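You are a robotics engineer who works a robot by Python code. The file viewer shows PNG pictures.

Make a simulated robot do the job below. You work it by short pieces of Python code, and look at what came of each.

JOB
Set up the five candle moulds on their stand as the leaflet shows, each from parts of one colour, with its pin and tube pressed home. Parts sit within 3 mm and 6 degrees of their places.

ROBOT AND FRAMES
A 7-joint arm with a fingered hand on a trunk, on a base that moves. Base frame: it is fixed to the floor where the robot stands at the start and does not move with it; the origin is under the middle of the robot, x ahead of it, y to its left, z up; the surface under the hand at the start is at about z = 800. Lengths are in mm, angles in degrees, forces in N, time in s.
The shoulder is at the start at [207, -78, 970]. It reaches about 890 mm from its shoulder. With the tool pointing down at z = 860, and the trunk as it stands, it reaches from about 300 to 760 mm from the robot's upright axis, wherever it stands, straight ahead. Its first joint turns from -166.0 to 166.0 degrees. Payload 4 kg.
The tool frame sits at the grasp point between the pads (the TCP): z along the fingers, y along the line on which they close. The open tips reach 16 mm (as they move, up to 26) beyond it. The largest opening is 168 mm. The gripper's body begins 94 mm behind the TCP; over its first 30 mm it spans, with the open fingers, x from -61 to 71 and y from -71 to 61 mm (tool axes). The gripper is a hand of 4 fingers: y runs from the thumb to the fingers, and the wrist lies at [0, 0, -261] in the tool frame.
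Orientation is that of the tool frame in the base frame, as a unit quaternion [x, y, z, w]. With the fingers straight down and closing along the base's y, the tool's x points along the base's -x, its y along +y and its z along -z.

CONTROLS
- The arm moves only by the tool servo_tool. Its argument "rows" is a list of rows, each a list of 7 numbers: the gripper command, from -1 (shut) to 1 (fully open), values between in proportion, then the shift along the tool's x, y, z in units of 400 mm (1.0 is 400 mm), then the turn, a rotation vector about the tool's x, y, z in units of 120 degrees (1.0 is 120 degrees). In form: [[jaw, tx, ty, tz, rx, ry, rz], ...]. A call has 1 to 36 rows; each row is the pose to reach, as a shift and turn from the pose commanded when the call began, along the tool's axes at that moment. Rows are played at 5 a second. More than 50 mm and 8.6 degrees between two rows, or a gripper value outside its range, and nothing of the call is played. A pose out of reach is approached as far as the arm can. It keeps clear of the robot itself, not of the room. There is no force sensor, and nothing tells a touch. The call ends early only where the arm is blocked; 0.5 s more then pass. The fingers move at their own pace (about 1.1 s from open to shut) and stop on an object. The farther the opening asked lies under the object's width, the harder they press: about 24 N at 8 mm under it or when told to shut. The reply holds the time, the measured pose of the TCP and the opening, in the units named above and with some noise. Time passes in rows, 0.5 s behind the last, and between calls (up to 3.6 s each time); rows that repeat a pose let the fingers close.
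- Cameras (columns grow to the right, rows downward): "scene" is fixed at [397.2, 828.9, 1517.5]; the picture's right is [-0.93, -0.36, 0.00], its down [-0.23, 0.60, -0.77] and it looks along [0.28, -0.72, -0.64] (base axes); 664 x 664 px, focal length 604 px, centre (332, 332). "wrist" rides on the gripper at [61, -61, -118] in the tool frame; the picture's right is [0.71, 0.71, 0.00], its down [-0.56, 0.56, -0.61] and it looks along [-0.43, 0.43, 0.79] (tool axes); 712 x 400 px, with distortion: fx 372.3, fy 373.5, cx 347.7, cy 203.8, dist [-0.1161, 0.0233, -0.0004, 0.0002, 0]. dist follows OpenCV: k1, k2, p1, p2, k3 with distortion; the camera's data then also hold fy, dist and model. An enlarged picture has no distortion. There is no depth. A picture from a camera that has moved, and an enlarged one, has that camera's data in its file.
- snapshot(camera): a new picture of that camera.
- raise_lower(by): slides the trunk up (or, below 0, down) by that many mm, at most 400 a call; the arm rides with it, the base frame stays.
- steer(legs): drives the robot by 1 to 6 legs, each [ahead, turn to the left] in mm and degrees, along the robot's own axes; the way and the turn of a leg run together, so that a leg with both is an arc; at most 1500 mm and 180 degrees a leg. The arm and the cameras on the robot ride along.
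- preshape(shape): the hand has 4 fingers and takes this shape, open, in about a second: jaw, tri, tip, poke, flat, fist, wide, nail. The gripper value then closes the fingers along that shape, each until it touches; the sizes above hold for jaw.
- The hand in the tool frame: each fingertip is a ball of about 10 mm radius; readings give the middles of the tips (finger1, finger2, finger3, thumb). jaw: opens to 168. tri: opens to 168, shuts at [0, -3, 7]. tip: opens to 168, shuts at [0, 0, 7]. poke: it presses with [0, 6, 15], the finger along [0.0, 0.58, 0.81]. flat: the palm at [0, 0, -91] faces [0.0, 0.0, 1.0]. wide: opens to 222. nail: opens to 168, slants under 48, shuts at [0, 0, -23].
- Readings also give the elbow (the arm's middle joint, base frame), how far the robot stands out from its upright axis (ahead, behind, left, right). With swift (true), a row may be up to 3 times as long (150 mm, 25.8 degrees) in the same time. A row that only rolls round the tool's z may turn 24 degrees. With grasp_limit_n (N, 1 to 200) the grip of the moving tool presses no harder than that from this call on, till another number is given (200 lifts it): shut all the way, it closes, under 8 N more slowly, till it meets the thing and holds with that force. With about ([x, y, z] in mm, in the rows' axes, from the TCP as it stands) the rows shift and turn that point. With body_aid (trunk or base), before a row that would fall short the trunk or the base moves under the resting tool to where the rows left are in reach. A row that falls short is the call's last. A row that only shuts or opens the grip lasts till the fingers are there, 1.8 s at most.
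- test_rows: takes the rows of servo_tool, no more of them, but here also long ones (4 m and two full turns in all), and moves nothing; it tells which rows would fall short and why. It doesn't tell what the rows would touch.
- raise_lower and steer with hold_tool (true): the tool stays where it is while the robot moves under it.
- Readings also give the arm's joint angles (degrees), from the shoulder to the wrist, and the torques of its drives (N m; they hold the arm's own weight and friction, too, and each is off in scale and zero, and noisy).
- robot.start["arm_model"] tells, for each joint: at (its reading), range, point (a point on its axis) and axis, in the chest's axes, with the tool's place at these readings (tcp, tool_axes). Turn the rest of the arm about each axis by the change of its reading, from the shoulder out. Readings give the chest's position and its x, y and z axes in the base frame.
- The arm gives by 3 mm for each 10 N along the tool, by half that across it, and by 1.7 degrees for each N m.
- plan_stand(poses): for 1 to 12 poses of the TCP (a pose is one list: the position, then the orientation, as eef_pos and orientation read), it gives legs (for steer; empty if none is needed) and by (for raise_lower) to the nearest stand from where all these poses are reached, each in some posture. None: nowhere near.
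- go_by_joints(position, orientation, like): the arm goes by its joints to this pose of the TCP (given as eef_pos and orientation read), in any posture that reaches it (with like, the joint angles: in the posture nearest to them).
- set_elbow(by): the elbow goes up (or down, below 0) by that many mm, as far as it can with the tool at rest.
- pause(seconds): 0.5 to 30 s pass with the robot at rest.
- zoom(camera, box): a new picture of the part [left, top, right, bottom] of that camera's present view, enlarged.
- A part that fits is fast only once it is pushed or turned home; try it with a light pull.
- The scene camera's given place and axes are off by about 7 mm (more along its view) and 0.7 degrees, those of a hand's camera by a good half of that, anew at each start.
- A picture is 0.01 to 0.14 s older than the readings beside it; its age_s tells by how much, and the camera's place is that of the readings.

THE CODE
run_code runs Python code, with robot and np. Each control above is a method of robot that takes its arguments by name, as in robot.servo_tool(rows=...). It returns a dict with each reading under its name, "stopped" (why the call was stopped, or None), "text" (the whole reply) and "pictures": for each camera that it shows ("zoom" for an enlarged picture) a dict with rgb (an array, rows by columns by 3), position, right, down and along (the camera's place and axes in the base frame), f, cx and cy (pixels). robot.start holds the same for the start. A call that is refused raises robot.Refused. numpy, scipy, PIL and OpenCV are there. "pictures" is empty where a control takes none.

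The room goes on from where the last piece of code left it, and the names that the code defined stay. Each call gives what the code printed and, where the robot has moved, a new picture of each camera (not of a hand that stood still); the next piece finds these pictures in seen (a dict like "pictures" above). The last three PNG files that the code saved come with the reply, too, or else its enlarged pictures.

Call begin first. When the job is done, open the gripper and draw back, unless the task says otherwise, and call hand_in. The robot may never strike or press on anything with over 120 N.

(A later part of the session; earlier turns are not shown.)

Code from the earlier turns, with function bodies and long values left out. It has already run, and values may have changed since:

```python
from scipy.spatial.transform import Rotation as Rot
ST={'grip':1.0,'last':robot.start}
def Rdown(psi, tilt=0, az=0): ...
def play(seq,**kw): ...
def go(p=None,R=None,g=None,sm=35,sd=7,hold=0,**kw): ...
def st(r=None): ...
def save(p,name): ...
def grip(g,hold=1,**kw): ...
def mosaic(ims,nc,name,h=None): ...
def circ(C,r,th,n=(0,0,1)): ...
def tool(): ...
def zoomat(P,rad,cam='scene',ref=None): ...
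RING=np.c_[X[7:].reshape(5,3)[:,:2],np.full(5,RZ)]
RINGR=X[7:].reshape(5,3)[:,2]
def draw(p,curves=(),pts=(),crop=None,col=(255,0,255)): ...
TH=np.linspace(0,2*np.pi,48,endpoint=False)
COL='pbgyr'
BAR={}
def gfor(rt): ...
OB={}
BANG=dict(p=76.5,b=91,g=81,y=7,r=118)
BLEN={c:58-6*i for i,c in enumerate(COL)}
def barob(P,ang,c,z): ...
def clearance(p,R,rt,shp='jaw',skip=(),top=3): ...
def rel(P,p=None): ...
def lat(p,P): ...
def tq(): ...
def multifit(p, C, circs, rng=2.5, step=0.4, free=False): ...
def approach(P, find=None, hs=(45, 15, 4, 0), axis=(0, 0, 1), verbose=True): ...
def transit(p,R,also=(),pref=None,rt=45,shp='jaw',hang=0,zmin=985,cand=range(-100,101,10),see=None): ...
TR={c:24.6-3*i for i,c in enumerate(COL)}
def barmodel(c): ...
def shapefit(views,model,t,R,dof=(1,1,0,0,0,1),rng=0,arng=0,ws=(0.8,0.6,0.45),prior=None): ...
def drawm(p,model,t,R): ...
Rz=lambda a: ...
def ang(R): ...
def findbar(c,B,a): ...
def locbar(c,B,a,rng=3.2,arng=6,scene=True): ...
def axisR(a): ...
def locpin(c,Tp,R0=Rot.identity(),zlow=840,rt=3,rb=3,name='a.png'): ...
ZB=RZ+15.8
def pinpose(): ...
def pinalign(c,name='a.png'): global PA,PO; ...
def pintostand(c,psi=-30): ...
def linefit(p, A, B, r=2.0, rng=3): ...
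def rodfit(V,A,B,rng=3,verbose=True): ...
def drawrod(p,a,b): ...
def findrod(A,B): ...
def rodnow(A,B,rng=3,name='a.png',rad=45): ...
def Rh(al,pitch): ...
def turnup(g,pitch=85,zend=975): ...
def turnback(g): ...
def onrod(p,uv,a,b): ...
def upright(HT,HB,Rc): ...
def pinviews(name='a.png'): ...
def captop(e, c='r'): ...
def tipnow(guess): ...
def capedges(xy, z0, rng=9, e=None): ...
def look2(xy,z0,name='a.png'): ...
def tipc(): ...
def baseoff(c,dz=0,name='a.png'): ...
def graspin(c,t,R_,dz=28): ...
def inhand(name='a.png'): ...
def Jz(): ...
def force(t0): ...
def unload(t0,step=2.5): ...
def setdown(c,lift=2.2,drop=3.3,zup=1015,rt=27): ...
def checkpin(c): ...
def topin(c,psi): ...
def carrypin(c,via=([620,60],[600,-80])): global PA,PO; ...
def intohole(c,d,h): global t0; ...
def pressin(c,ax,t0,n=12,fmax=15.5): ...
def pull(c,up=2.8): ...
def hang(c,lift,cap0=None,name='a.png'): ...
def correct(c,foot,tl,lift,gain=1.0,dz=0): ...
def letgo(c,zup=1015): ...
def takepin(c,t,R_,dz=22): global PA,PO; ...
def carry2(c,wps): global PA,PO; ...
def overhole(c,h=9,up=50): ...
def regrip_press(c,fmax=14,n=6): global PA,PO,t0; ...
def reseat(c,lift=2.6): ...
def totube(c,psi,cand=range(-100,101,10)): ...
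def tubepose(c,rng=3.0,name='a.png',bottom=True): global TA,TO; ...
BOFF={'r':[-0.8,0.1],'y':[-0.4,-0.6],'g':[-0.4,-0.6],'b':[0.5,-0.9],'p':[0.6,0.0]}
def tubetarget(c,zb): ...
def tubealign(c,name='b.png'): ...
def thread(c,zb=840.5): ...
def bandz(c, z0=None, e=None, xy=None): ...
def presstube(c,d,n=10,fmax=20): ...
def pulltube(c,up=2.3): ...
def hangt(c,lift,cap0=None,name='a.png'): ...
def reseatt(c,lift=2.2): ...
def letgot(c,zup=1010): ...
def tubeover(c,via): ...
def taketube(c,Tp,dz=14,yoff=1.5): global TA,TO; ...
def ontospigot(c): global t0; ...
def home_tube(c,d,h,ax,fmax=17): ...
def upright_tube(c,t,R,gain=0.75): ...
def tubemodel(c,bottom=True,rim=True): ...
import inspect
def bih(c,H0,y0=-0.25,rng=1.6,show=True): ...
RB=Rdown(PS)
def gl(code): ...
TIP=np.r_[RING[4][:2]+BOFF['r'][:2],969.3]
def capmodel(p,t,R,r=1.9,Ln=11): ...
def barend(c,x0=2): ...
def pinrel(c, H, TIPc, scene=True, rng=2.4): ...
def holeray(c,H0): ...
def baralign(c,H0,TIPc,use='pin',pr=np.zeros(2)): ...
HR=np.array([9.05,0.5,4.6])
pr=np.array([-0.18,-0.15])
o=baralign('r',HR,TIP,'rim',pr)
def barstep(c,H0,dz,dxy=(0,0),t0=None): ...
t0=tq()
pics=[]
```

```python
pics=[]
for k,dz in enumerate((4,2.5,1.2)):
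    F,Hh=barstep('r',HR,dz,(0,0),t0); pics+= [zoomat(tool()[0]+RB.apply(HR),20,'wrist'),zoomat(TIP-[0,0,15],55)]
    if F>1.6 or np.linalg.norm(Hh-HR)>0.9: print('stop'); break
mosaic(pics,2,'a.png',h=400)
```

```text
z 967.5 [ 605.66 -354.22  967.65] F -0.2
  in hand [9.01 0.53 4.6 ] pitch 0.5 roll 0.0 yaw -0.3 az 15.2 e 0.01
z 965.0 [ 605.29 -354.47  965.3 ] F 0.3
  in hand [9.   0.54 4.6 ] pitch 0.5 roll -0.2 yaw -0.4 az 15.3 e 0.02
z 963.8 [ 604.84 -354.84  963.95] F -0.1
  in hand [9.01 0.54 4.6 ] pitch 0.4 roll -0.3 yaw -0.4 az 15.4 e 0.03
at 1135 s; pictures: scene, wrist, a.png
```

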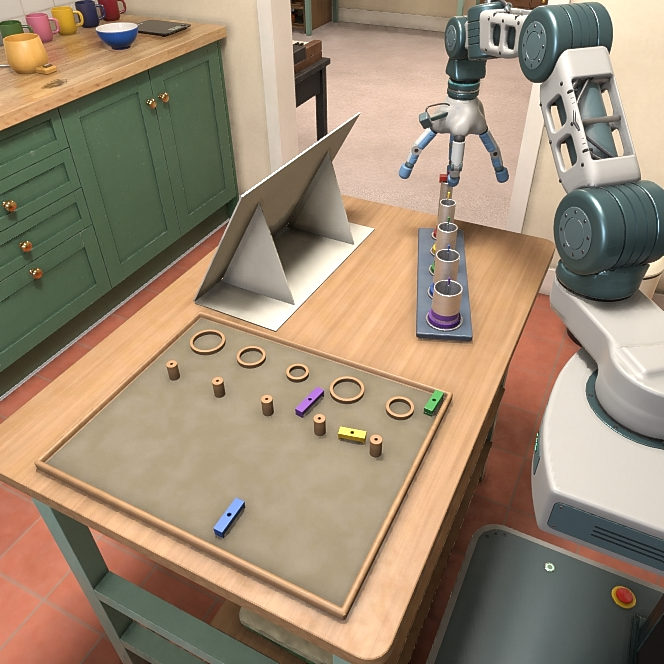

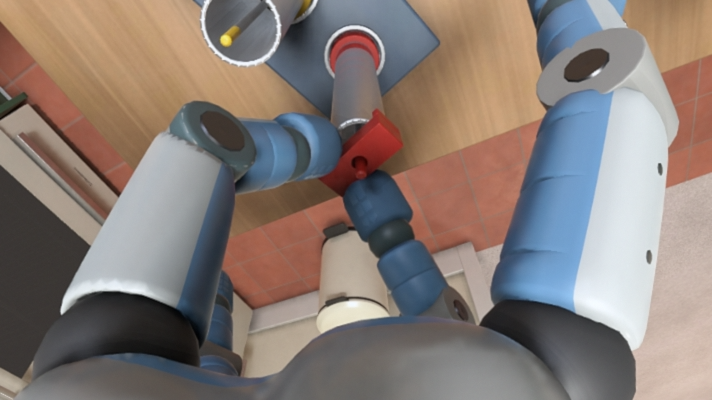

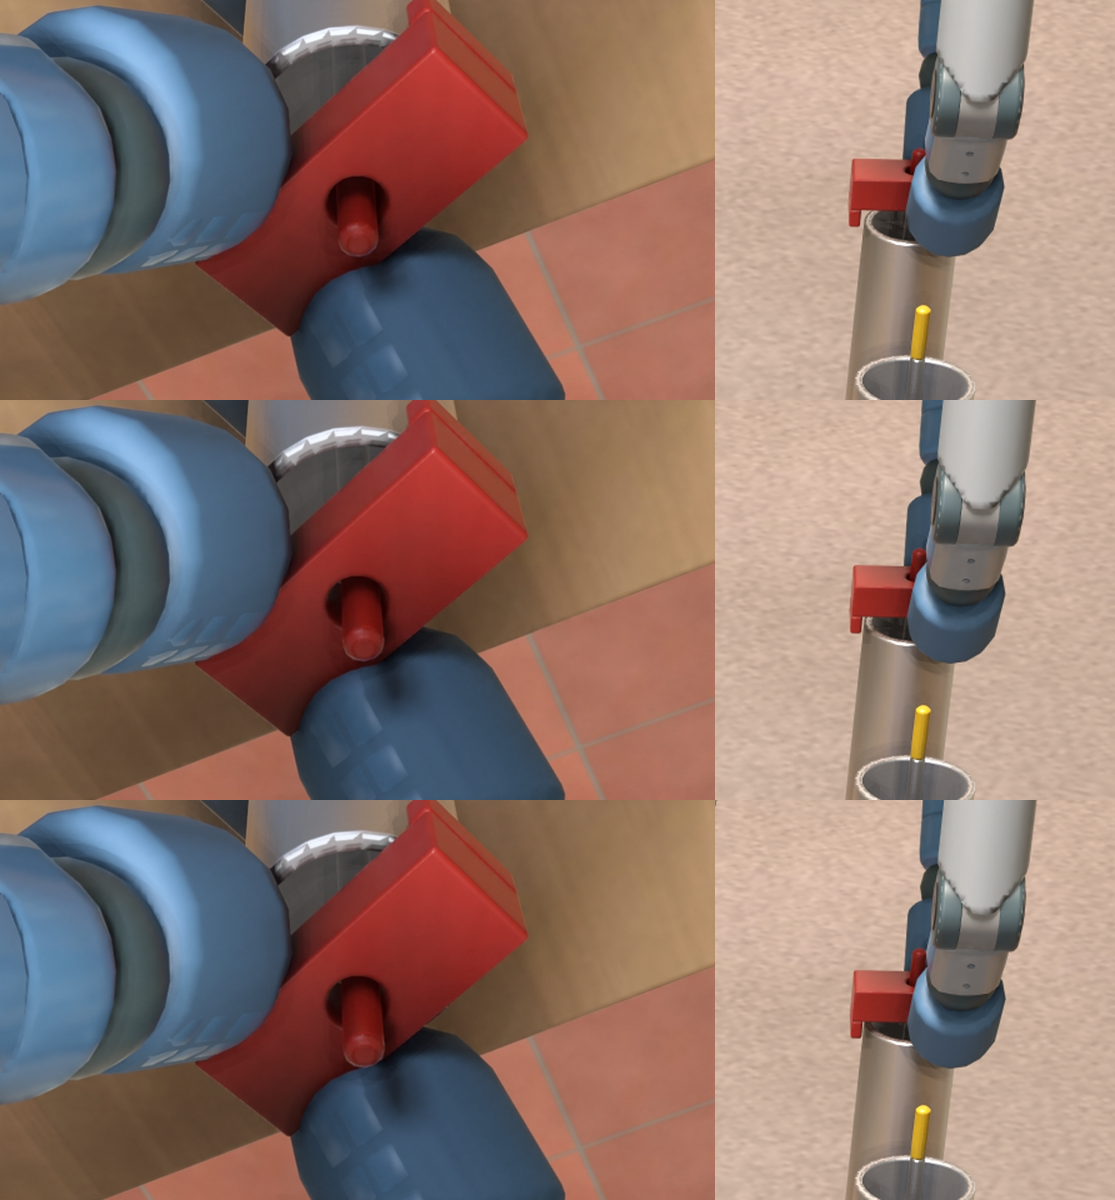

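```python
F,Hh=barstep('r',HR,1.3,(-0.4,0),t0)
p1=zoomat(tool()[0]+RB.apply(HR),24,'wrist'); s1=zoomat(TIP-[0,0,15],55)
if F<2.5:
    grip(gfor(22),hold=3); print(ST['last']['fingertips'],force(t0))
mosaic([p1,s1,zoomat(tool()[0]+RB.apply(HR),24,'wrist'),zoomat(TIP-[0,0,15],55)],2,'a.png',h=450)
```

```text
z 962.5 [ 605.16 -354.67  963.29] F -0.3
  in hand [8.99 0.54 4.6 ] pitch 0.4 roll -0.4 yaw -0.5 az 15.3 e 0.03
[[123.7, -0.2, -13.2], [-0.9, 22.0, 6.8], [-122.4, 0.6, -12.6], [0.1, -22.1, 6.7]] 0.01374148060204017
at 1137 s; pictures: scene, wrist, a.png
```

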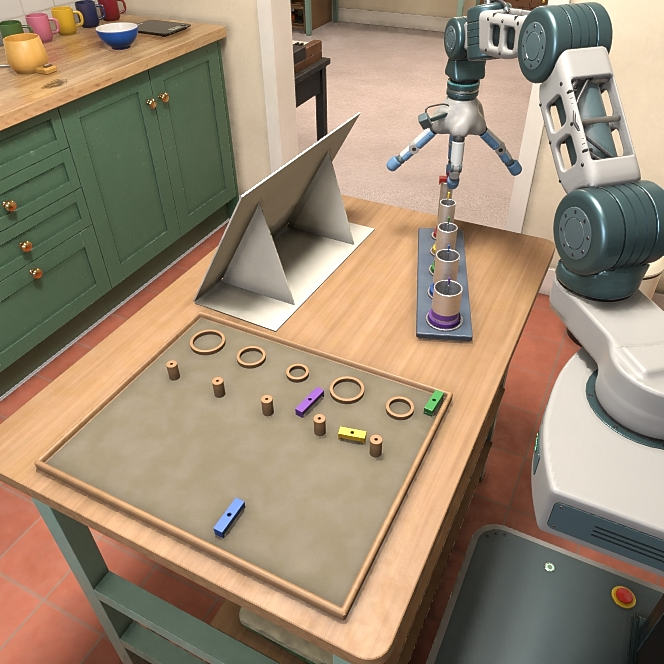

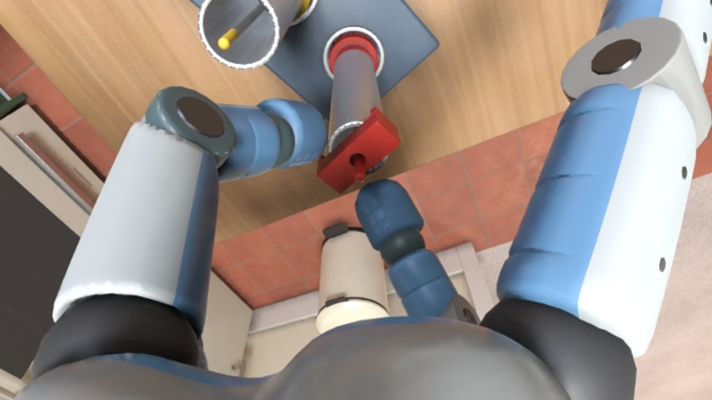

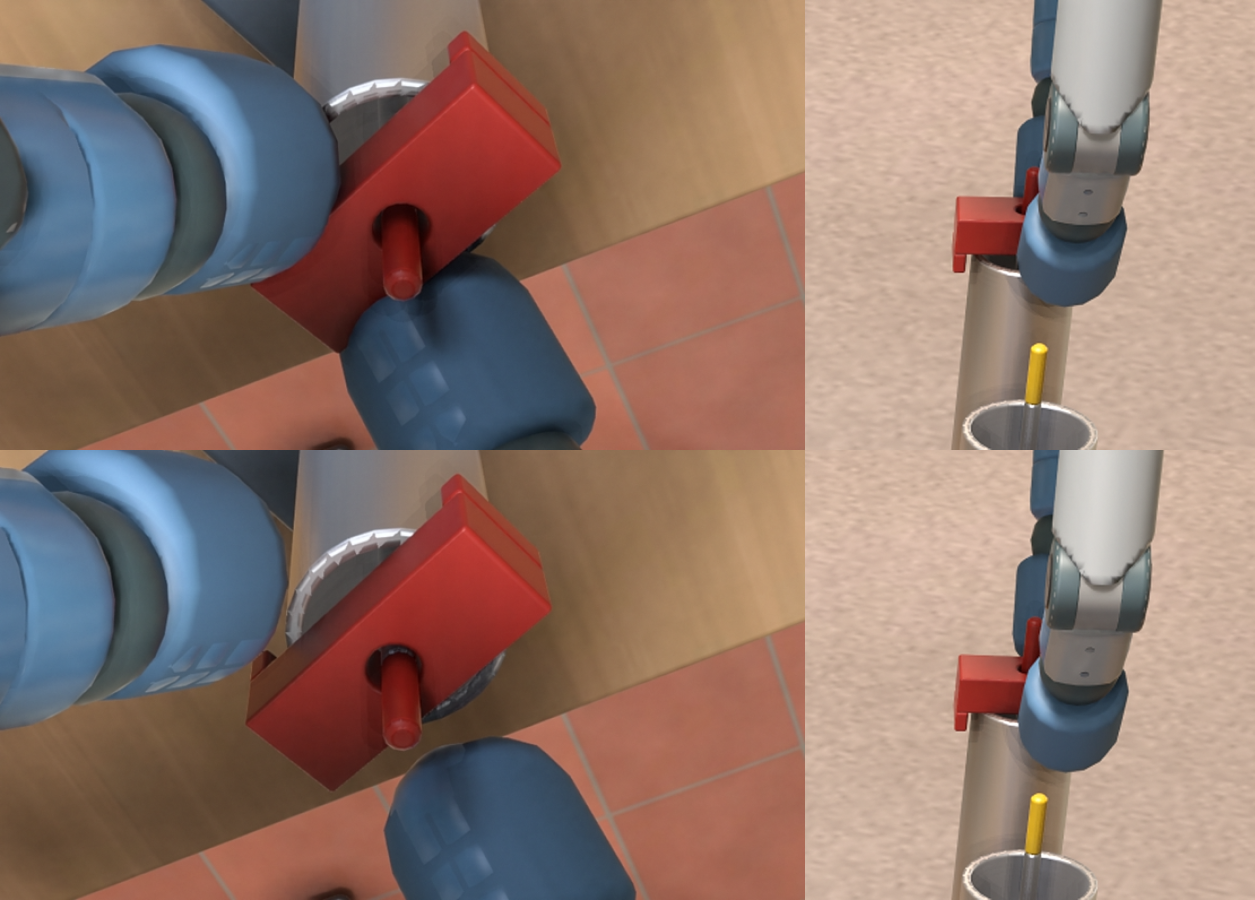

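```python
def checkbar(c,name='a.png'):
    i=COL.index(c); B_=np.r_[RING[i][:2]+BOFF[c][:2],827.3+60+15*i+8.5]; V=[zoomat(B_,BLEN[c]/2+14,'wrist'),zoomat(B_,55)]; M=barmodel(c)
    t_,R_,e=shapefit(V,M,B_,Rz(14.75),rng=2,arng=6); t2,R2,e2=shapefit(V,M,t_,R_,dof=(1,1,1,1,1,1))
    print(c,'bar',t2,'off ring',(t2[:2]-RING[i][:2]),'dz',round(t2[2]-B_[2],2),'az',round(ang(R2),1),'normal',R2.apply([0,0,1]),round(e2,2),'| flat fit',t_[:2]-RING[i][:2],round(ang(R_),1),round(e,2))
    mosaic([drawm(v,M,t2,R2) for v in V],2,name,h=500); OB['sbar_'+c]=barob(t2,14.75,c,t2[2]+0.3)
go(ST['cmd'][0]+[0,0,12],sm=6); go(ST['cmd'][0]*[1,1,0]+[0,0,1020],sm=15,hold=1); checkbar('r')
```

```text
r bar [ 613.83 -351.95  956.06] off ring [-0.3  0.3] dz 0.26 az 14.8 normal [-0.    0.02  1.  ] 0.07 | flat fit [-0.36  0.16] 15.1 0.12
at 1139 s; pictures: scene, wrist, a.png
```

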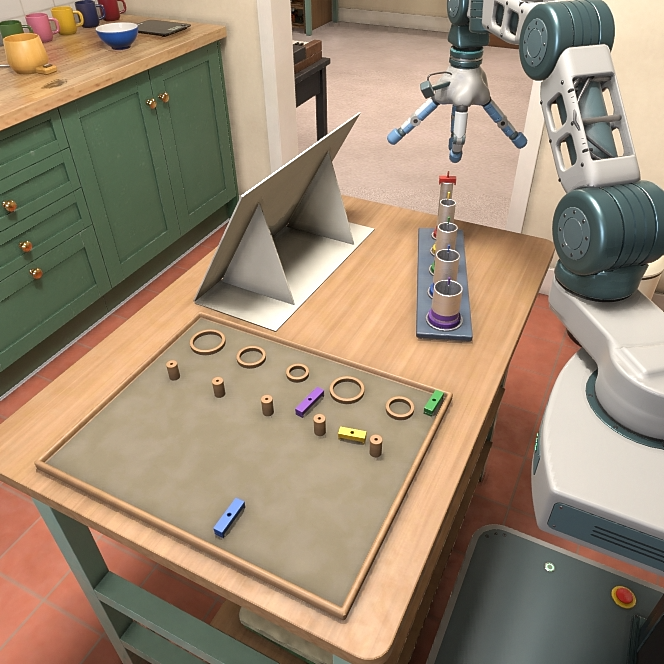

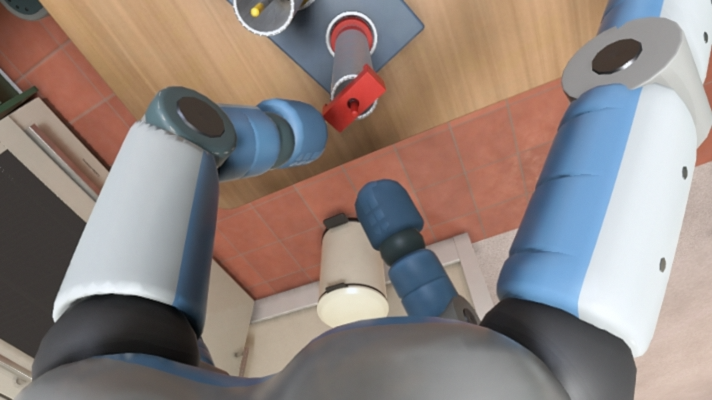

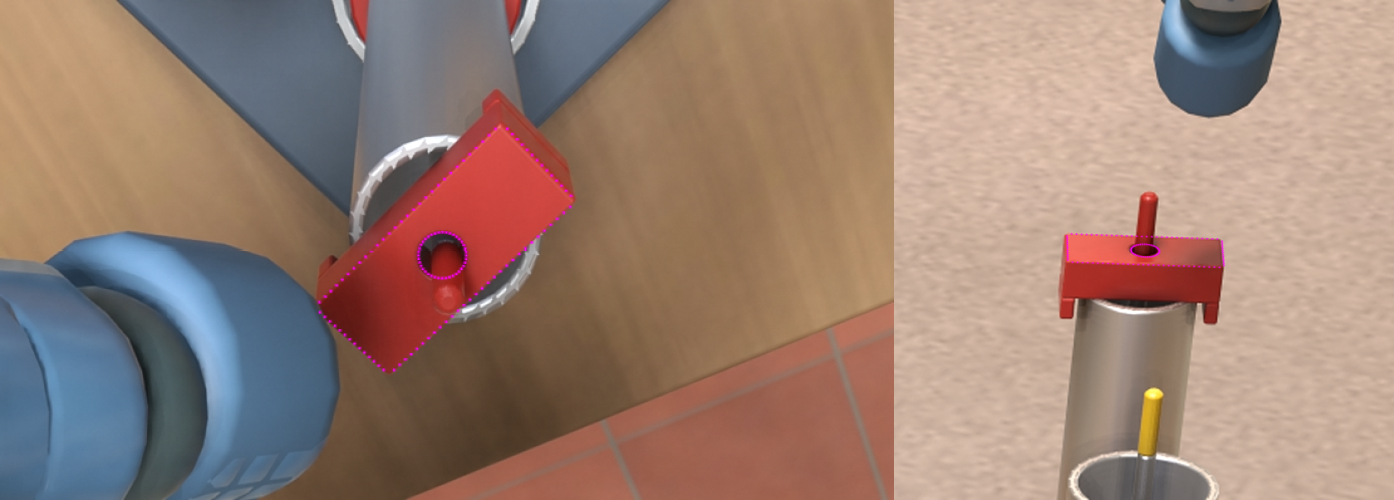

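```python
def fromstand():
    go(ST['cmd'][0]*[1,1,0]+[0,0,1025],sm=20); transit([620,0,1035],Rdown(-160),rt=24,shp='tip',pref=40,hang=18)
def abovebar(c,psi,off=9,rt=23,pref=30):
    B_=BAR[c]; R_=Rdown(psi); P_=B_-R_.apply([off,0,0])
    print('clear',clearance([*P_[:2],824.5],R_,rt,'tip',skip=('bar_'+c,)),clearance([*P_[:2],824.5],R_,15,'tip2',skip=('bar_'+c,)))
    grip(gfor(rt),hold=1); transit([*P_[:2],940],R_,also=[([*P_[:2],825],R_)],rt=rt,shp='tip',zmin=900,pref=pref); go([*P_[:2],885],hold=1); st()
    BAR[c],BANG[c]=locbar(c,B_,BANG[c])
fromstand(); abovebar('y',BANG['y']-180)
```

```text
posture [array([ 40., -36.,  -8., 118.,  -0.,  69.,  61.])] 3 path [ 605.44 -355.87 1025.18    0.  ] [ 664.25   -0.   1048.89    0.12] (40.7, 'spin_r') None
clear [(6.2, 'hold_r'), (10.4, 'hold_p'), (17.8, 'rim')] [(-9.5, 'rim'), (4.2, 'hold_r'), (4.8, 'hold_g')]
posture [array([ 50., -95.,  15., 112.,  -0.,  53., 123.]), array([ 50., -95.,  31., 116.,  -0.,  33., 123.])] 9 path [591.68   0.02 940.     0.  ] [ 642.86  252.24 1036.46    0.04] (86.7, 'hold_r') None
pos [590.9 254.1 885.7] err [-0.78  1.86  0.7 ] angerr [-0.23 -0.01  0.05] gap 25.0 q [40.3, -85.5, 16.1, 121.9, 0.3, 42.2, 123.3] base [168.2, 163.9, -5.2] trunk [-578.0, 12.0] t 1145.6
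y [600.75 252.86 819.49] 7.359615207203324 0.12041319236231277
at 1146 s; pictures: scene, wrist, a.png
```

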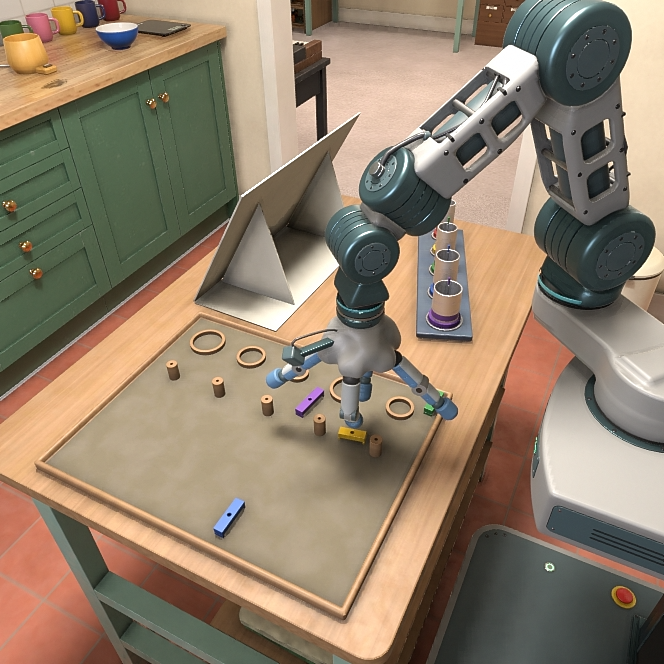

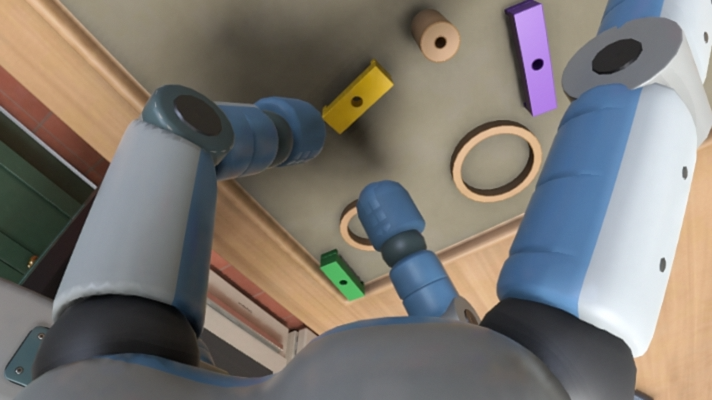

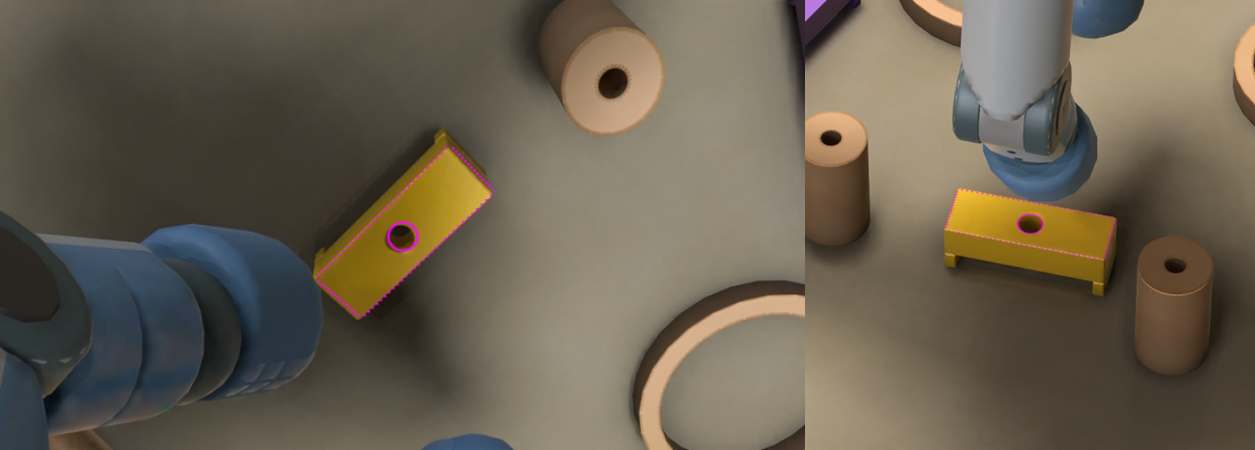

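```python
def aroundbar(c,psi,off=8.5,z=825.2):
    B_=BAR[c]; R_=Rdown(psi); P_=B_-R_.apply([off,0,0]); P_[2]=z
    go(P_+[0,0,48],R_,hold=1); t0=tq(); approach(P_,findbar(c,B_,BANG[c]),hs=(32,16,7,2.5,0)); st(); print('F',round(force(t0),1),'bar in tool',rel(B_))
    mosaic([ST['pic'],zoomat(B_,60)],2,'a.png',h=450)
aroundbar('y',BANG['y']-180,8)
```

```text
angle 7.1 0.07
 h 32 err [0.03 0.19 0.1 ] seen [-1.04 -0.64  0.  ] tq [-11.5   -3.31   0.03  -0.09]
   angle 6.9 0.07
 h 16 err [-0.27 -0.17  0.09] seen [-0.68 -0.64  0.  ] tq [-11.78  -3.2    0.06  -0.06]
   angle 6.9 0.12
 h 7 err [ 0.76  0.05 -0.09] seen [-0.58 -0.25  0.  ] tq [-11.99  -3.03   0.08  -0.08]
   angle 7.5 0.13
 h 2.5 err [ 1.29 -0.38  0.87] seen [-1.22 -1.09  0.  ] tq [-11.77  -2.91   0.02  -0.05]
   angle 7.3 0.13
 h 0 err [-0.11  0.05 -0.04] seen [-1.06 -0.56  0.  ] tq [-11.77  -2.92   0.12  -0.06]
pos [591.4 250.9 824.6] err [-0.57 -0.99 -0.08] angerr [-0.22 -0.13 -0.25] gap 25.0 q [39.6, -84.5, 25.8, 123.6, 0.3, 30.7, 122.5] base [168.3, 163.9, -5.2] trunk [-578.0, 12.0] t 1149.6
F -1.6 bar in tool [ 9.21 -0.41  5.68]
at 1150 s; pictures: scene, wrist, a.png
```

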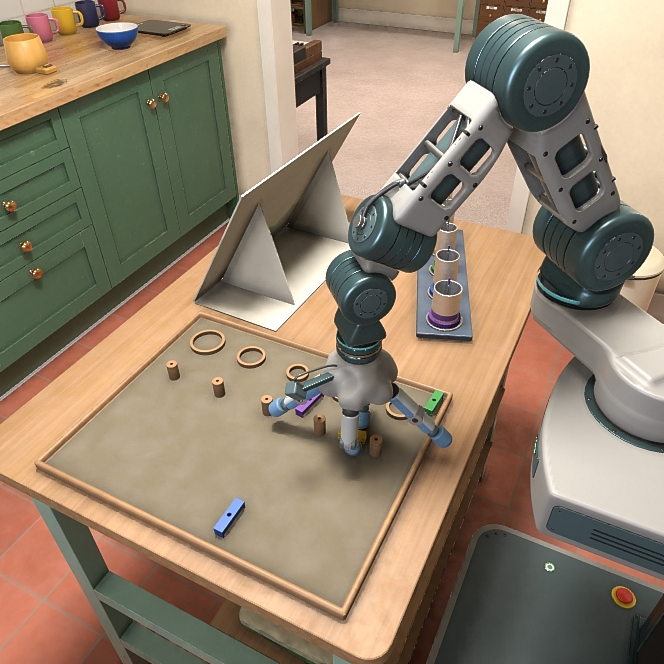

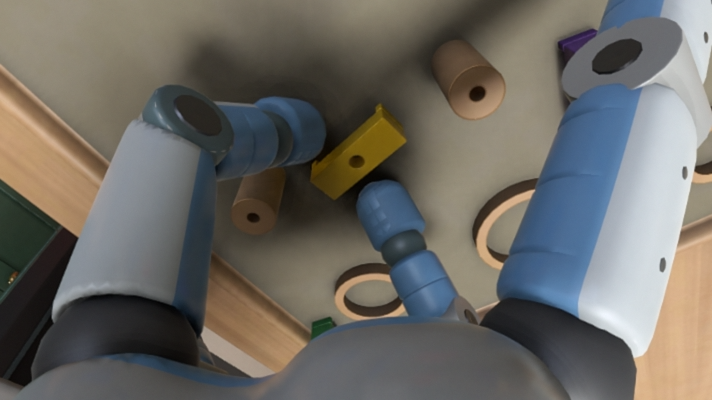

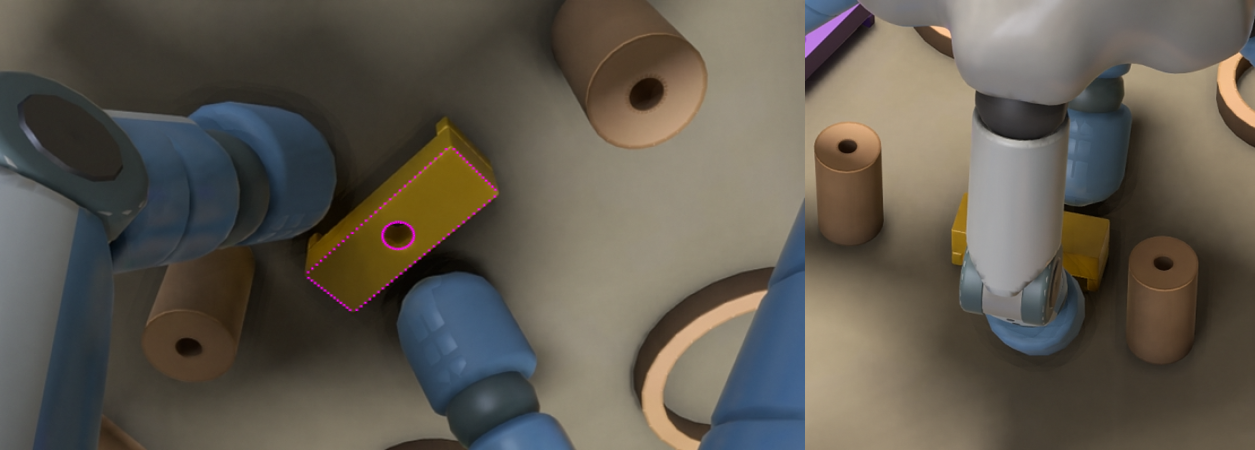

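```python
def pinchlift(c,H0,dz=0.0,up=42):
    p0,R_=ST['cmd']; p0=p0-[0,0,dz]
    if dz: go(p0,hold=1)
    seq=[(p0,R_,-1)]*2+[(p0+[0,0,h],R_,-1) for h in (2,7,15,25,up,up)]
    play(seq,grasp_limit_n=8); st(); print(ST['last']['fingertips']); OB['bar_'+c]=[]
    H_=bih(c,H0,y0=0.4,rng=2.0); save(ST['pic'],'a.png'); return H_
HY=pinchlift('y',np.array([8.2,0.2,4.5]),dz=0.8)
```

```text
pos [592.5 252.7 866.7] err [0.53 0.81 0.82] angerr [-0.22 -0.13 -0.02] gap 9.8 q [39.3, -84.2, 18.5, 123.4, 0.3, 38.2, 122.4] base [168.2, 163.9, -5.2] trunk [-578.0, 12.0] t 1153.0
[[102.1, 0.6, 3.2], [-0.2, 14.9, 6.6], [-97.8, -0.6, 5.8], [-0.2, -12.7, 5.8]]
  in hand [8.64 0.4  3.59] free [8.3  0.79 4.44] pitch 1.1 roll 2.8 yaw 0.9 e 0.06 t 1153.0
at 1153 s; pictures: scene, wrist, a.png
```

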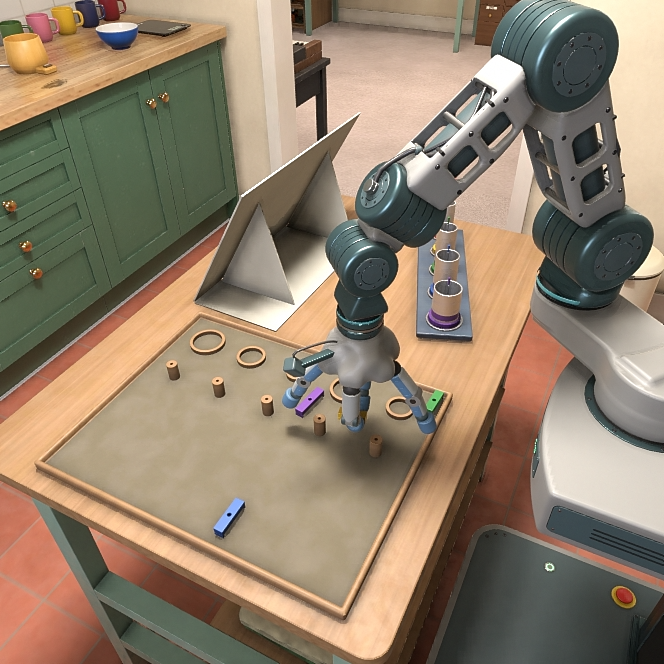

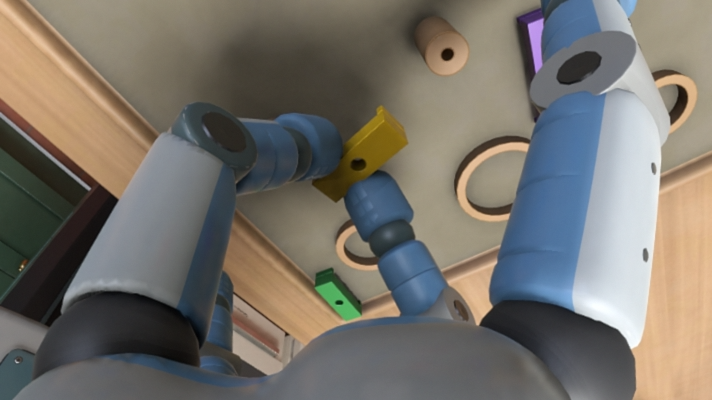

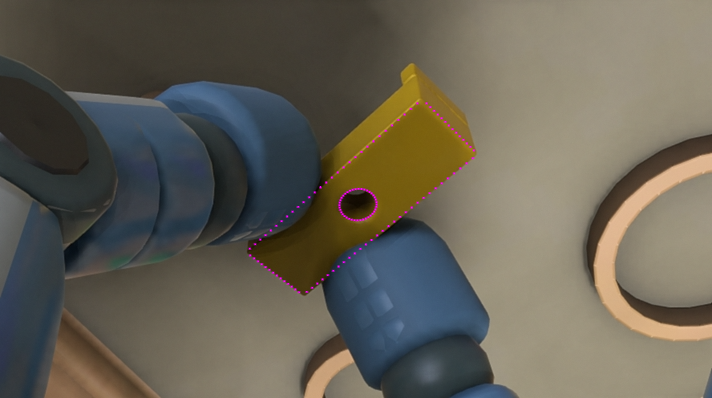

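```python
def tipof(c):
    i=COL.index(c); return np.r_[RING[i][:2]+BOFF[c][:2],969.3-15*(4-i)]
def barto(c,H_,zc=1025):
    T_=tipof(c); P_=T_-RB.apply(H_); P_[2]=zc
    go(ST['cmd'][0]*[1,1,0]+[0,0,960],sm=20)
    transit([620,40,1035],Rdown(-160),rt=15,shp='tip2',pref=40,zmin=930)
    transit(P_,RB,also=[(P_*[1,1,0]+[0,0,T_[2]-7],RB)],rt=15,shp='tip2',pref=50,see=T_,hang=18)
    go(P_*[1,1,0]+[0,0,T_[2]+50],sm=15,hold=1); st()
    print('clear',clearance(P_*[1,1,0]+[0,0,T_[2]-7],RB,15,'tip2',skip=('spin_'+c,'stube_'+c)),clearance(P_*[1,1,0]+[0,0,T_[2]-7],RB,20,'tip',skip=('spin_'+c,'stube_'+c)))
    o=baralign(c,H_,T_); mosaic(ST['pics'],3,'a.png',h=400); return o
HY=np.array([8.3,0.8,4.45]); o=barto('y',HY)
```

```text
posture [array([ 40., -44.,  -9., 118.,  -0.,  70.,  69.])] 4 path [589.98  40.   960.47   0.  ] [ 629.1   249.8  1035.      0.22] (106.5, 'hold_r') None
posture [array([50., -5., 21., 84., -0., 75., 26.]), array([50., -5., 26., 93., -0., 61., 26.])] 0 path [ 588.62 -290.74 1025.      0.  ] [ 647.25   38.96 1039.56    0.23] (52.4, 'spin_y') 135
pos [ 588.4 -291.7 1004.1] err [-0.22 -0.96 -0.2 ] angerr [ 0.    0.   -0.05] gap 8.9 q [50.9, -6.5, 22.0, 86.6, 0.2, 71.3, 25.8] base [168.2, 163.9, -5.2] trunk [-578.0, 12.0] t 1158.9
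clear [(6.8, 'spin_r'), (9.2, 'sbar_r'), (11.9, 'stube_r')] [(4.2, 'spin_r'), (6.3, 'sbar_r'), (8.5, 'stube_r')]
  in hand [8.84 0.06 4.45] pitch 0.7 roll -1.5 yaw 0.1 az 14.5 e 0.06
  pin [ 596.25 -291.6   952.4 ] 0.01 pin-rim [-0.25 -0.23] 0.1
  scene pin [ 597.39 -290.99  952.4 ] 0.01 0.07 | hole-pin both [0.31 2.17] wrist only [0.5  2.66] scene sideways 0.78 res 0.19 H [8.54 0.48 5.44] gap 36.5
at 1159 s; pictures: scene, wrist, a.png
```

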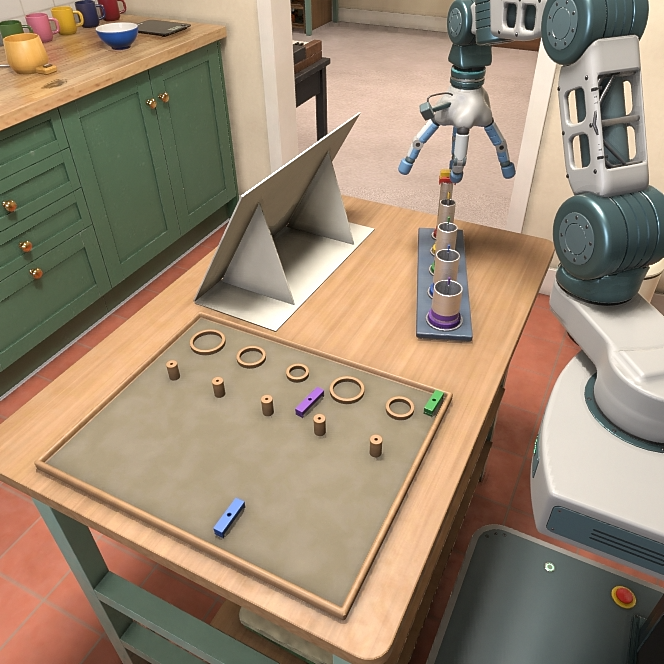

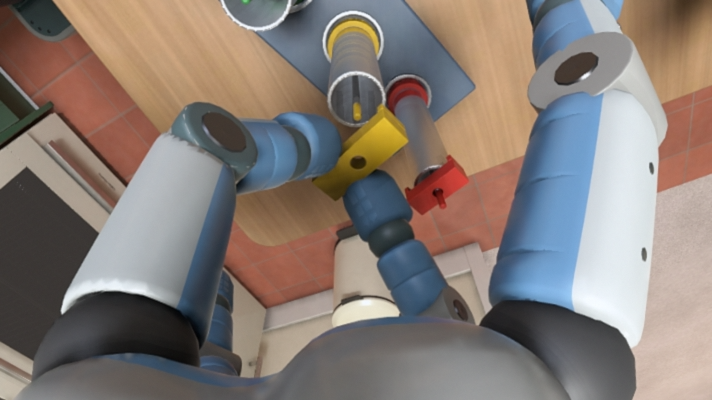

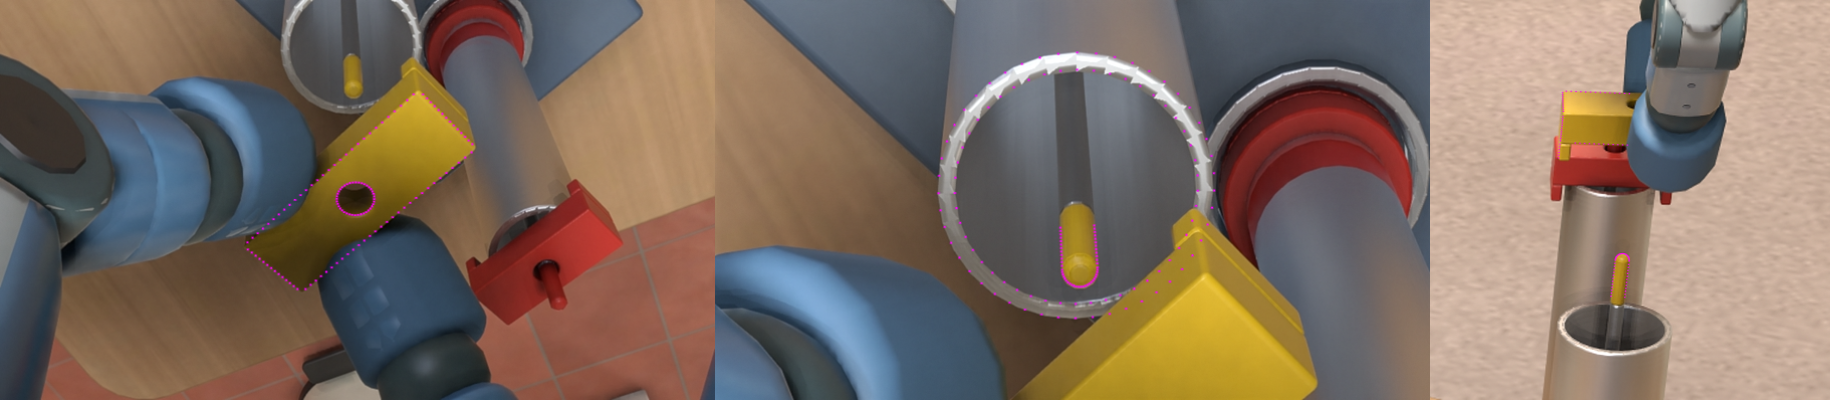

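```python
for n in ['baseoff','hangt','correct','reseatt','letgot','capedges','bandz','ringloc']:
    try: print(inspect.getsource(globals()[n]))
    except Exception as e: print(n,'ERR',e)
print(RINGR,BOFF)
mosaic([zoomat([*RING[3][:2],825],32,'wrist'),zoomat([*RING[4][:2],825],32,'wrist')],2,'a.png',h=450)
```

```text
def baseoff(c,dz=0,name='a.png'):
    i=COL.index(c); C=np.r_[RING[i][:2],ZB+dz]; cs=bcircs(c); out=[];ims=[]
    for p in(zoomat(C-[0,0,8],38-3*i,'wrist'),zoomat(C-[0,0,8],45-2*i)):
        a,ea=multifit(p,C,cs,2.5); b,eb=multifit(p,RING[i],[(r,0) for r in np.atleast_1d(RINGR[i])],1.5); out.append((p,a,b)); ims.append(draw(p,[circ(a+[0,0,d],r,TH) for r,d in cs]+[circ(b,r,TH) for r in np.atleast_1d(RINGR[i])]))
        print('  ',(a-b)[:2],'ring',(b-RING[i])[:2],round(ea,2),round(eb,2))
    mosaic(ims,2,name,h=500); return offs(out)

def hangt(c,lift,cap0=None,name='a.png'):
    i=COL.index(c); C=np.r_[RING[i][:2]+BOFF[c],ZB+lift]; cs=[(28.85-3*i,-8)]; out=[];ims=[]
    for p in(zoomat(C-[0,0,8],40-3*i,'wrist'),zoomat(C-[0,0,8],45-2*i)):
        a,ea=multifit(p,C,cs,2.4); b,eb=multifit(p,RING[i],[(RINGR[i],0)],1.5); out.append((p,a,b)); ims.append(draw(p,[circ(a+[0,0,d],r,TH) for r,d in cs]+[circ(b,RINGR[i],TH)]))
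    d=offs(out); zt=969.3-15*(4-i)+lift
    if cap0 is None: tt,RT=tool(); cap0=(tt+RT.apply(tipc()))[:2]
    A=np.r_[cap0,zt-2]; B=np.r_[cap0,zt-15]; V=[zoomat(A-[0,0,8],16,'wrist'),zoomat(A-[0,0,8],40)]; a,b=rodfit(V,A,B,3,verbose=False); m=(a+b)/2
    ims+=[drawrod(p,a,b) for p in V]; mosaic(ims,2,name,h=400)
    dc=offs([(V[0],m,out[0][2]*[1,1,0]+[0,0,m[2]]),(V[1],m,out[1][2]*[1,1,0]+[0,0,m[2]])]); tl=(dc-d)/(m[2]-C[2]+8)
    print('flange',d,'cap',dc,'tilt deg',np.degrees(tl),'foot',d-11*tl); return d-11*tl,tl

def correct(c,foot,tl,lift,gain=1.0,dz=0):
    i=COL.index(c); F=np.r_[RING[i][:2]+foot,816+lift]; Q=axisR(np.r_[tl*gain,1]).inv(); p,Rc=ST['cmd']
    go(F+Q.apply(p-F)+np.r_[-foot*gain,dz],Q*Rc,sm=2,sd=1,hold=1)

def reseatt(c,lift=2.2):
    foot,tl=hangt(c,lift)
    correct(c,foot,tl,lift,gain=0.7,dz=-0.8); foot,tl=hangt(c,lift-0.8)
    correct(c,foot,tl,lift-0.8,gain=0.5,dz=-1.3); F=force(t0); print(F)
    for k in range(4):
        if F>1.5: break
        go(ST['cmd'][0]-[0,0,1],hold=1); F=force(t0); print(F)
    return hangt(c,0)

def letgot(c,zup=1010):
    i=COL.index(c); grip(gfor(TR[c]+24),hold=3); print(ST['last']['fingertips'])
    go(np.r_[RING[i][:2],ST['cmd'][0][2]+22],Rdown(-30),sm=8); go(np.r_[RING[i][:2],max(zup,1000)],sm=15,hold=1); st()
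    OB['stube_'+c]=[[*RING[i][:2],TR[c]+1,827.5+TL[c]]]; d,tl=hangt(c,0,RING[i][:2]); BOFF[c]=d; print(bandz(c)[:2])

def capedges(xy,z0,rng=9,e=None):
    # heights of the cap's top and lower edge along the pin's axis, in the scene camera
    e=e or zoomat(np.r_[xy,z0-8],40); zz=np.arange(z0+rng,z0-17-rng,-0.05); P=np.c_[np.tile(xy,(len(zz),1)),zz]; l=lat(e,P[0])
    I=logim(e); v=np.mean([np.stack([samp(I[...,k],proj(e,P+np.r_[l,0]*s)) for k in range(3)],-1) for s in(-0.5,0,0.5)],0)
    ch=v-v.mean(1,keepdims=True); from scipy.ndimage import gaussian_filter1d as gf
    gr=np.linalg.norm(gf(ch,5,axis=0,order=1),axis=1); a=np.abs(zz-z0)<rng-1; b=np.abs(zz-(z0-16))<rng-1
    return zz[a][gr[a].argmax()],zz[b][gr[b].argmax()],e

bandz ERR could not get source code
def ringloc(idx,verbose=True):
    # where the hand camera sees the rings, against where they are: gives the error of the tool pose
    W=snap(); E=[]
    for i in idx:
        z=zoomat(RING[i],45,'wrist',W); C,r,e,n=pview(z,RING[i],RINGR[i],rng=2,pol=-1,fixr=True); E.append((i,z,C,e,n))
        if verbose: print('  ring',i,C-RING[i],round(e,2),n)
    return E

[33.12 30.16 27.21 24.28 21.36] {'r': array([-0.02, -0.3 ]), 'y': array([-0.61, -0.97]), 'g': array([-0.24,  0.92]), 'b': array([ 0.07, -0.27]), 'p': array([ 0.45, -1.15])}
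at 1159 s; pictures: a.png
```

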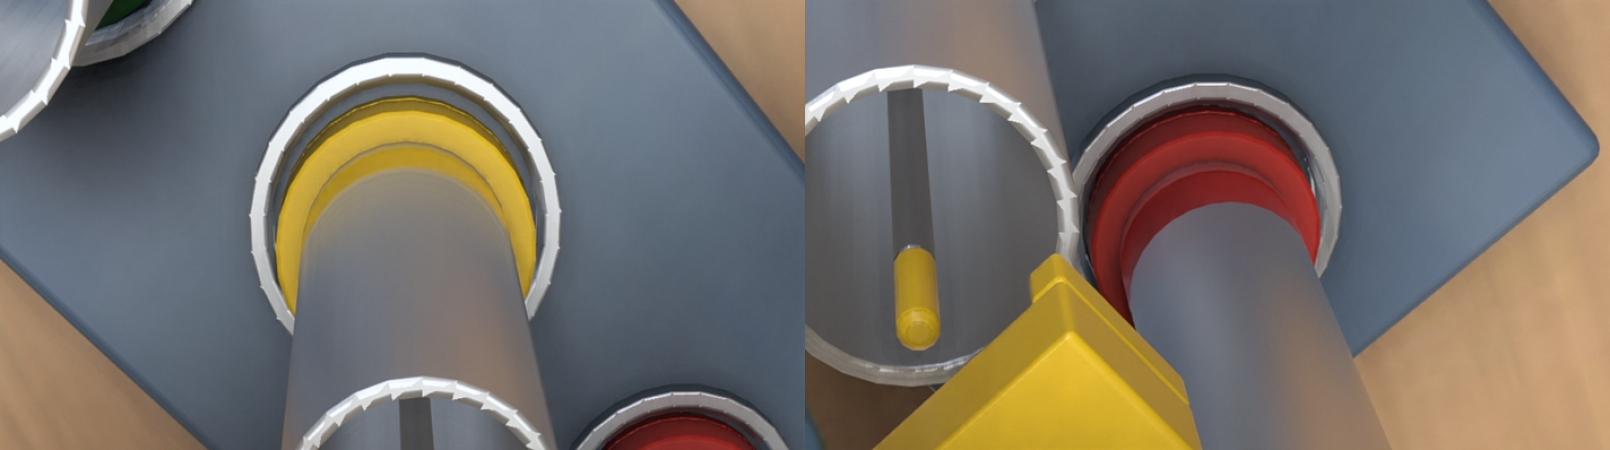

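```python
def wristmould(c,pin=True,top=True):
    i=COL.index(c); C_=np.r_[RING[i][:2]+BOFF[c],ZB]; p=zoomat(C_-[0,0,8],40-3*i,'wrist'); cs=[(28.85-3*i,-8)]
    a,ea=multifit(p,C_,cs,2.4); b,eb=multifit(p,RING[i],[(RINGR[i],0)],2.0); ims=[draw(p,[circ(a+[0,0,d],r,TH) for r,d in cs]+[circ(b,RINGR[i],TH)])]
    s='%s ring seen %s (%.2f) flange-ring %s (%.2f)'%(c,(b-RING[i])[:2],eb,(a-b)[:2],ea)
    T_=tipof(c)
    if top:
        z=zoomat(T_-[0,0,14],TR[c]+8,'wrist'); t2,e2=multifit(z,T_-[0,0,22],[(TR[c]+0.4,0),(TR[c]-1.5,0)],rng=3); s+=' rim-ring %s (%.2f)'%((t2-b)[:2],e2); im=draw(z,[circ(t2,TR[c]+0.4,TH)])
        if pin:
            t1,_,e=shapefit([z],capmodel,np.r_[t2[:2],T_[2]-1.9],Rz(0),dof=(1,1,0,0,0,0),rng=2,arng=0); s+=' pin-ring %s (%.2f)'%((t1-b)[:2],e); im=drawm(dict(z,rgb=im),capmodel,t1,Rz(0))
        ims.append(im)
    print(s); return ims
def scenepin(c):
    T_=tipof(c); s=zoomat(T_-[0,0,12],50); s1,_,e=shapefit([s],capmodel,T_-[0,0,1.9],Rz(0),dof=(1,1,0,0,0,0),rng=3.6,arng=0); return (s1[:2]-RING[COL.index(c)][:2]),round(e,2)
ims_=wristmould('y')+wristmould('r',top=False); mosaic(ims_,3,'a.png',h=350)
for c in 'ygbp': print(c,scenepin(c),BOFF[c])
print(hangt('y',0,tipof('y')[:2],name='b.png'))
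```

```text
y ring seen [-0.24 -1.36] (0.11) flange-ring [-0.62 -1.08] (0.04) rim-ring [-0.71 -1.57] (0.08) pin-ring [-0.96 -1.77] (0.00)
r ring seen [-0.07 -1.16] (0.05) flange-ring [-0.03  0.02] (0.05)
y (array([-0.14, -2.52]), 0.0) [-0.61 -0.97]
g (array([ 0.14, -0.78]), 0.07) [-0.24  0.92]
b (array([ 0.47, -1.46]), 0.07) [ 0.07 -0.27]
p (array([ 0.57, -1.61]), 0.08) [ 0.45 -1.15]
flange [-0.48 -0.78] cap [-0.39 -0.87] tilt deg [ 0.04 -0.04] foot [-0.48 -0.77]
(array([-0.48, -0.77]), array([ 0., -0.]))
at 1159 s; pictures: a.png, b.png
```

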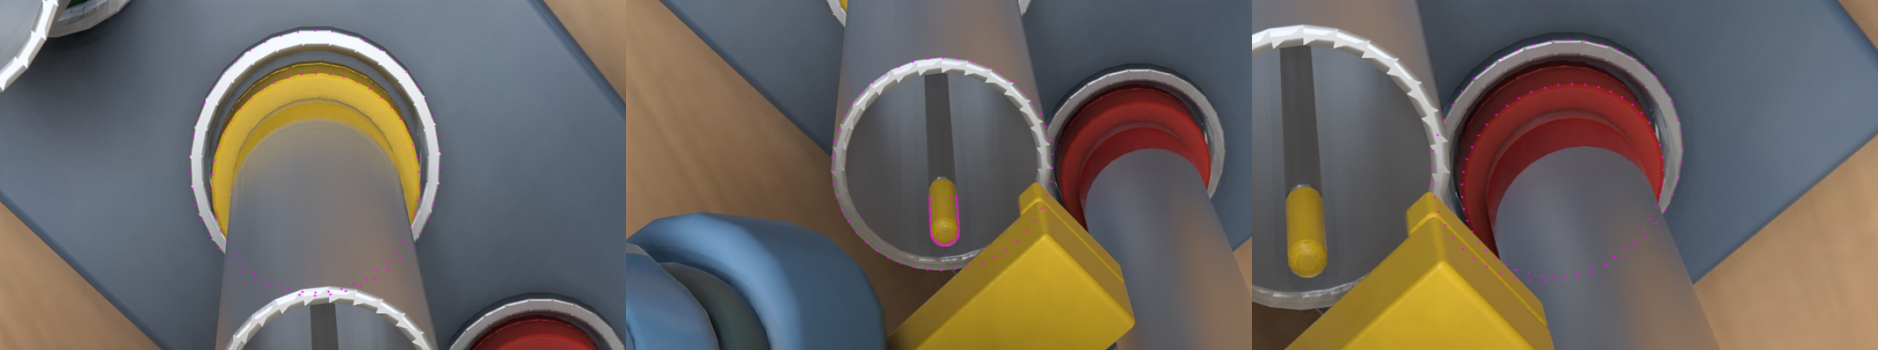

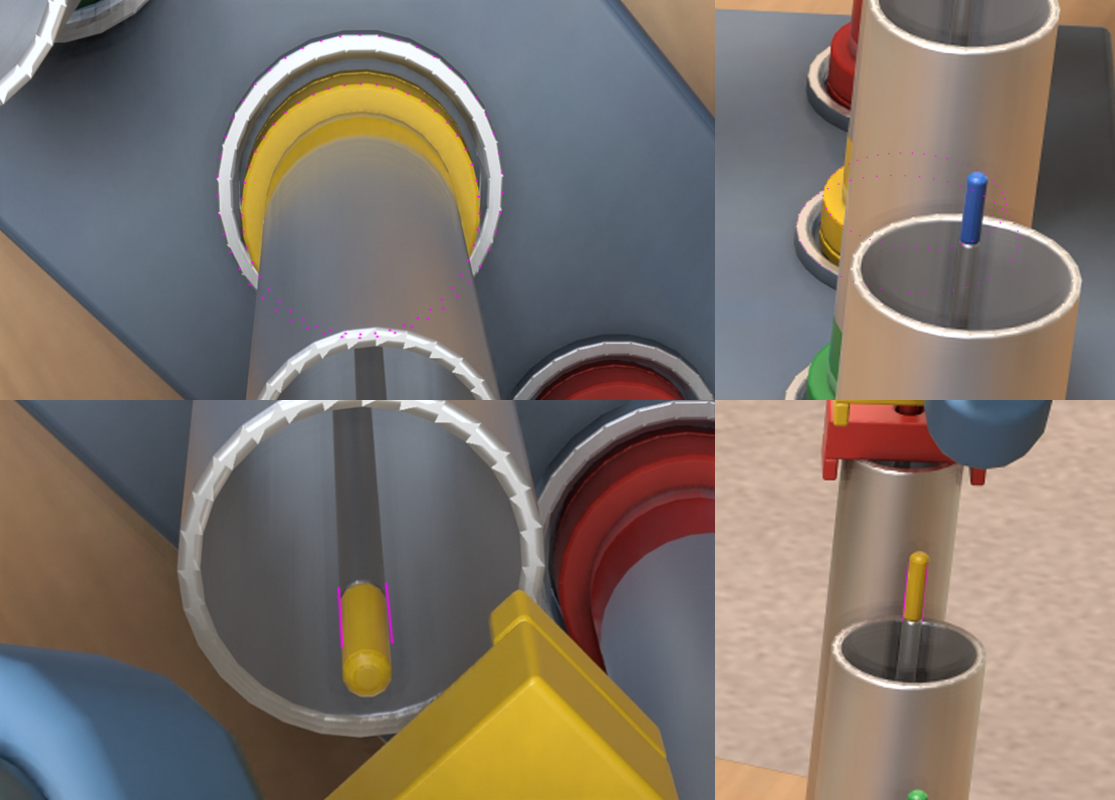

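```python
def bardown(c,H_,o,steps=((8,'pin',0.9),(9,'pin',0.7),(14,'rim',0.6))):
    T_=tipof(c); prs=[(o['pin']-o['rim'])[:2]]
    for k,(dz,use,gn) in enumerate(steps):
        go(ST['cmd'][0]-np.r_[o['d']*gn,dz],sm=6,hold=1); T2=np.r_[o['pin'][:2],T_[2]]
        o=baralign(c,H_,T2,use,np.mean(prs,0))
        if use=='pin': prs.append((o['pin']-o['rim'])[:2])
        mosaic(ST['pics'],3,'ab'[k==len(steps)-1]+'.png',h=400)
    st(); return o
HY=np.array([8.6,0.35,5.0]); o=bardown('y',HY,o)
```

```text
in hand [8.63 0.32 5.  ] pitch 1.2 roll -2.1 yaw 0.2 az 14.4 e 0.06
  pin [ 596.28 -291.47  952.4 ] 0.06 pin-rim [-0.23 -0.22] 0.08
  scene pin [ 597.44 -291.03  952.4 ] 0.06 0.09 | hole-pin both [ 0.65 -0.49] wrist only [ 0.89 -0.04] scene sideways 0.54 res 0.04 H [8.28 0.69 5.81] gap 28.3
  in hand [8.64 0.33 5.  ] pitch 1.1 roll -2.4 yaw 0.2 az 14.4 e 0.06
  pin [ 596.59 -290.99  952.4 ] 0.04 pin-rim [0.25 0.63] 0.09
  scene pin [ 597.23 -290.51  952.4 ] 0.05 0.09 | hole-pin both [-0.54 -0.64] wrist only [-0.69 -0.45] scene sideways -0.31 res 0.76 H [8.73 0.56 5.77] gap 19.7
  in hand [8.63 0.33 5.  ] pitch 1.1 roll -2.6 yaw 0.2 az 14.5 e 0.06
  pin from rim [ 596.5  -290.81  952.4 ] 0.13
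  scene pin [ 597.49 -293.08  952.4 ] 0.1 0.15 | hole-pin both [1.29 1.33] wrist only [0.95 1.47] scene sideways 2.08 res 1.3 H [8.94 0.56 5.96] gap 4.6
pos [ 588.9 -291.   973.7] err [0.7  0.97 0.4 ] angerr [ 0.    0.   -0.05] gap 8.8 q [50.8, -6.4, 24.0, 90.1, 0.2, 65.8, 25.8] base [168.2, 163.9, -5.2] trunk [-578.0, 12.0] t 1161.4
at 1161 s; pictures: scene, wrist, a.png, b.png
```

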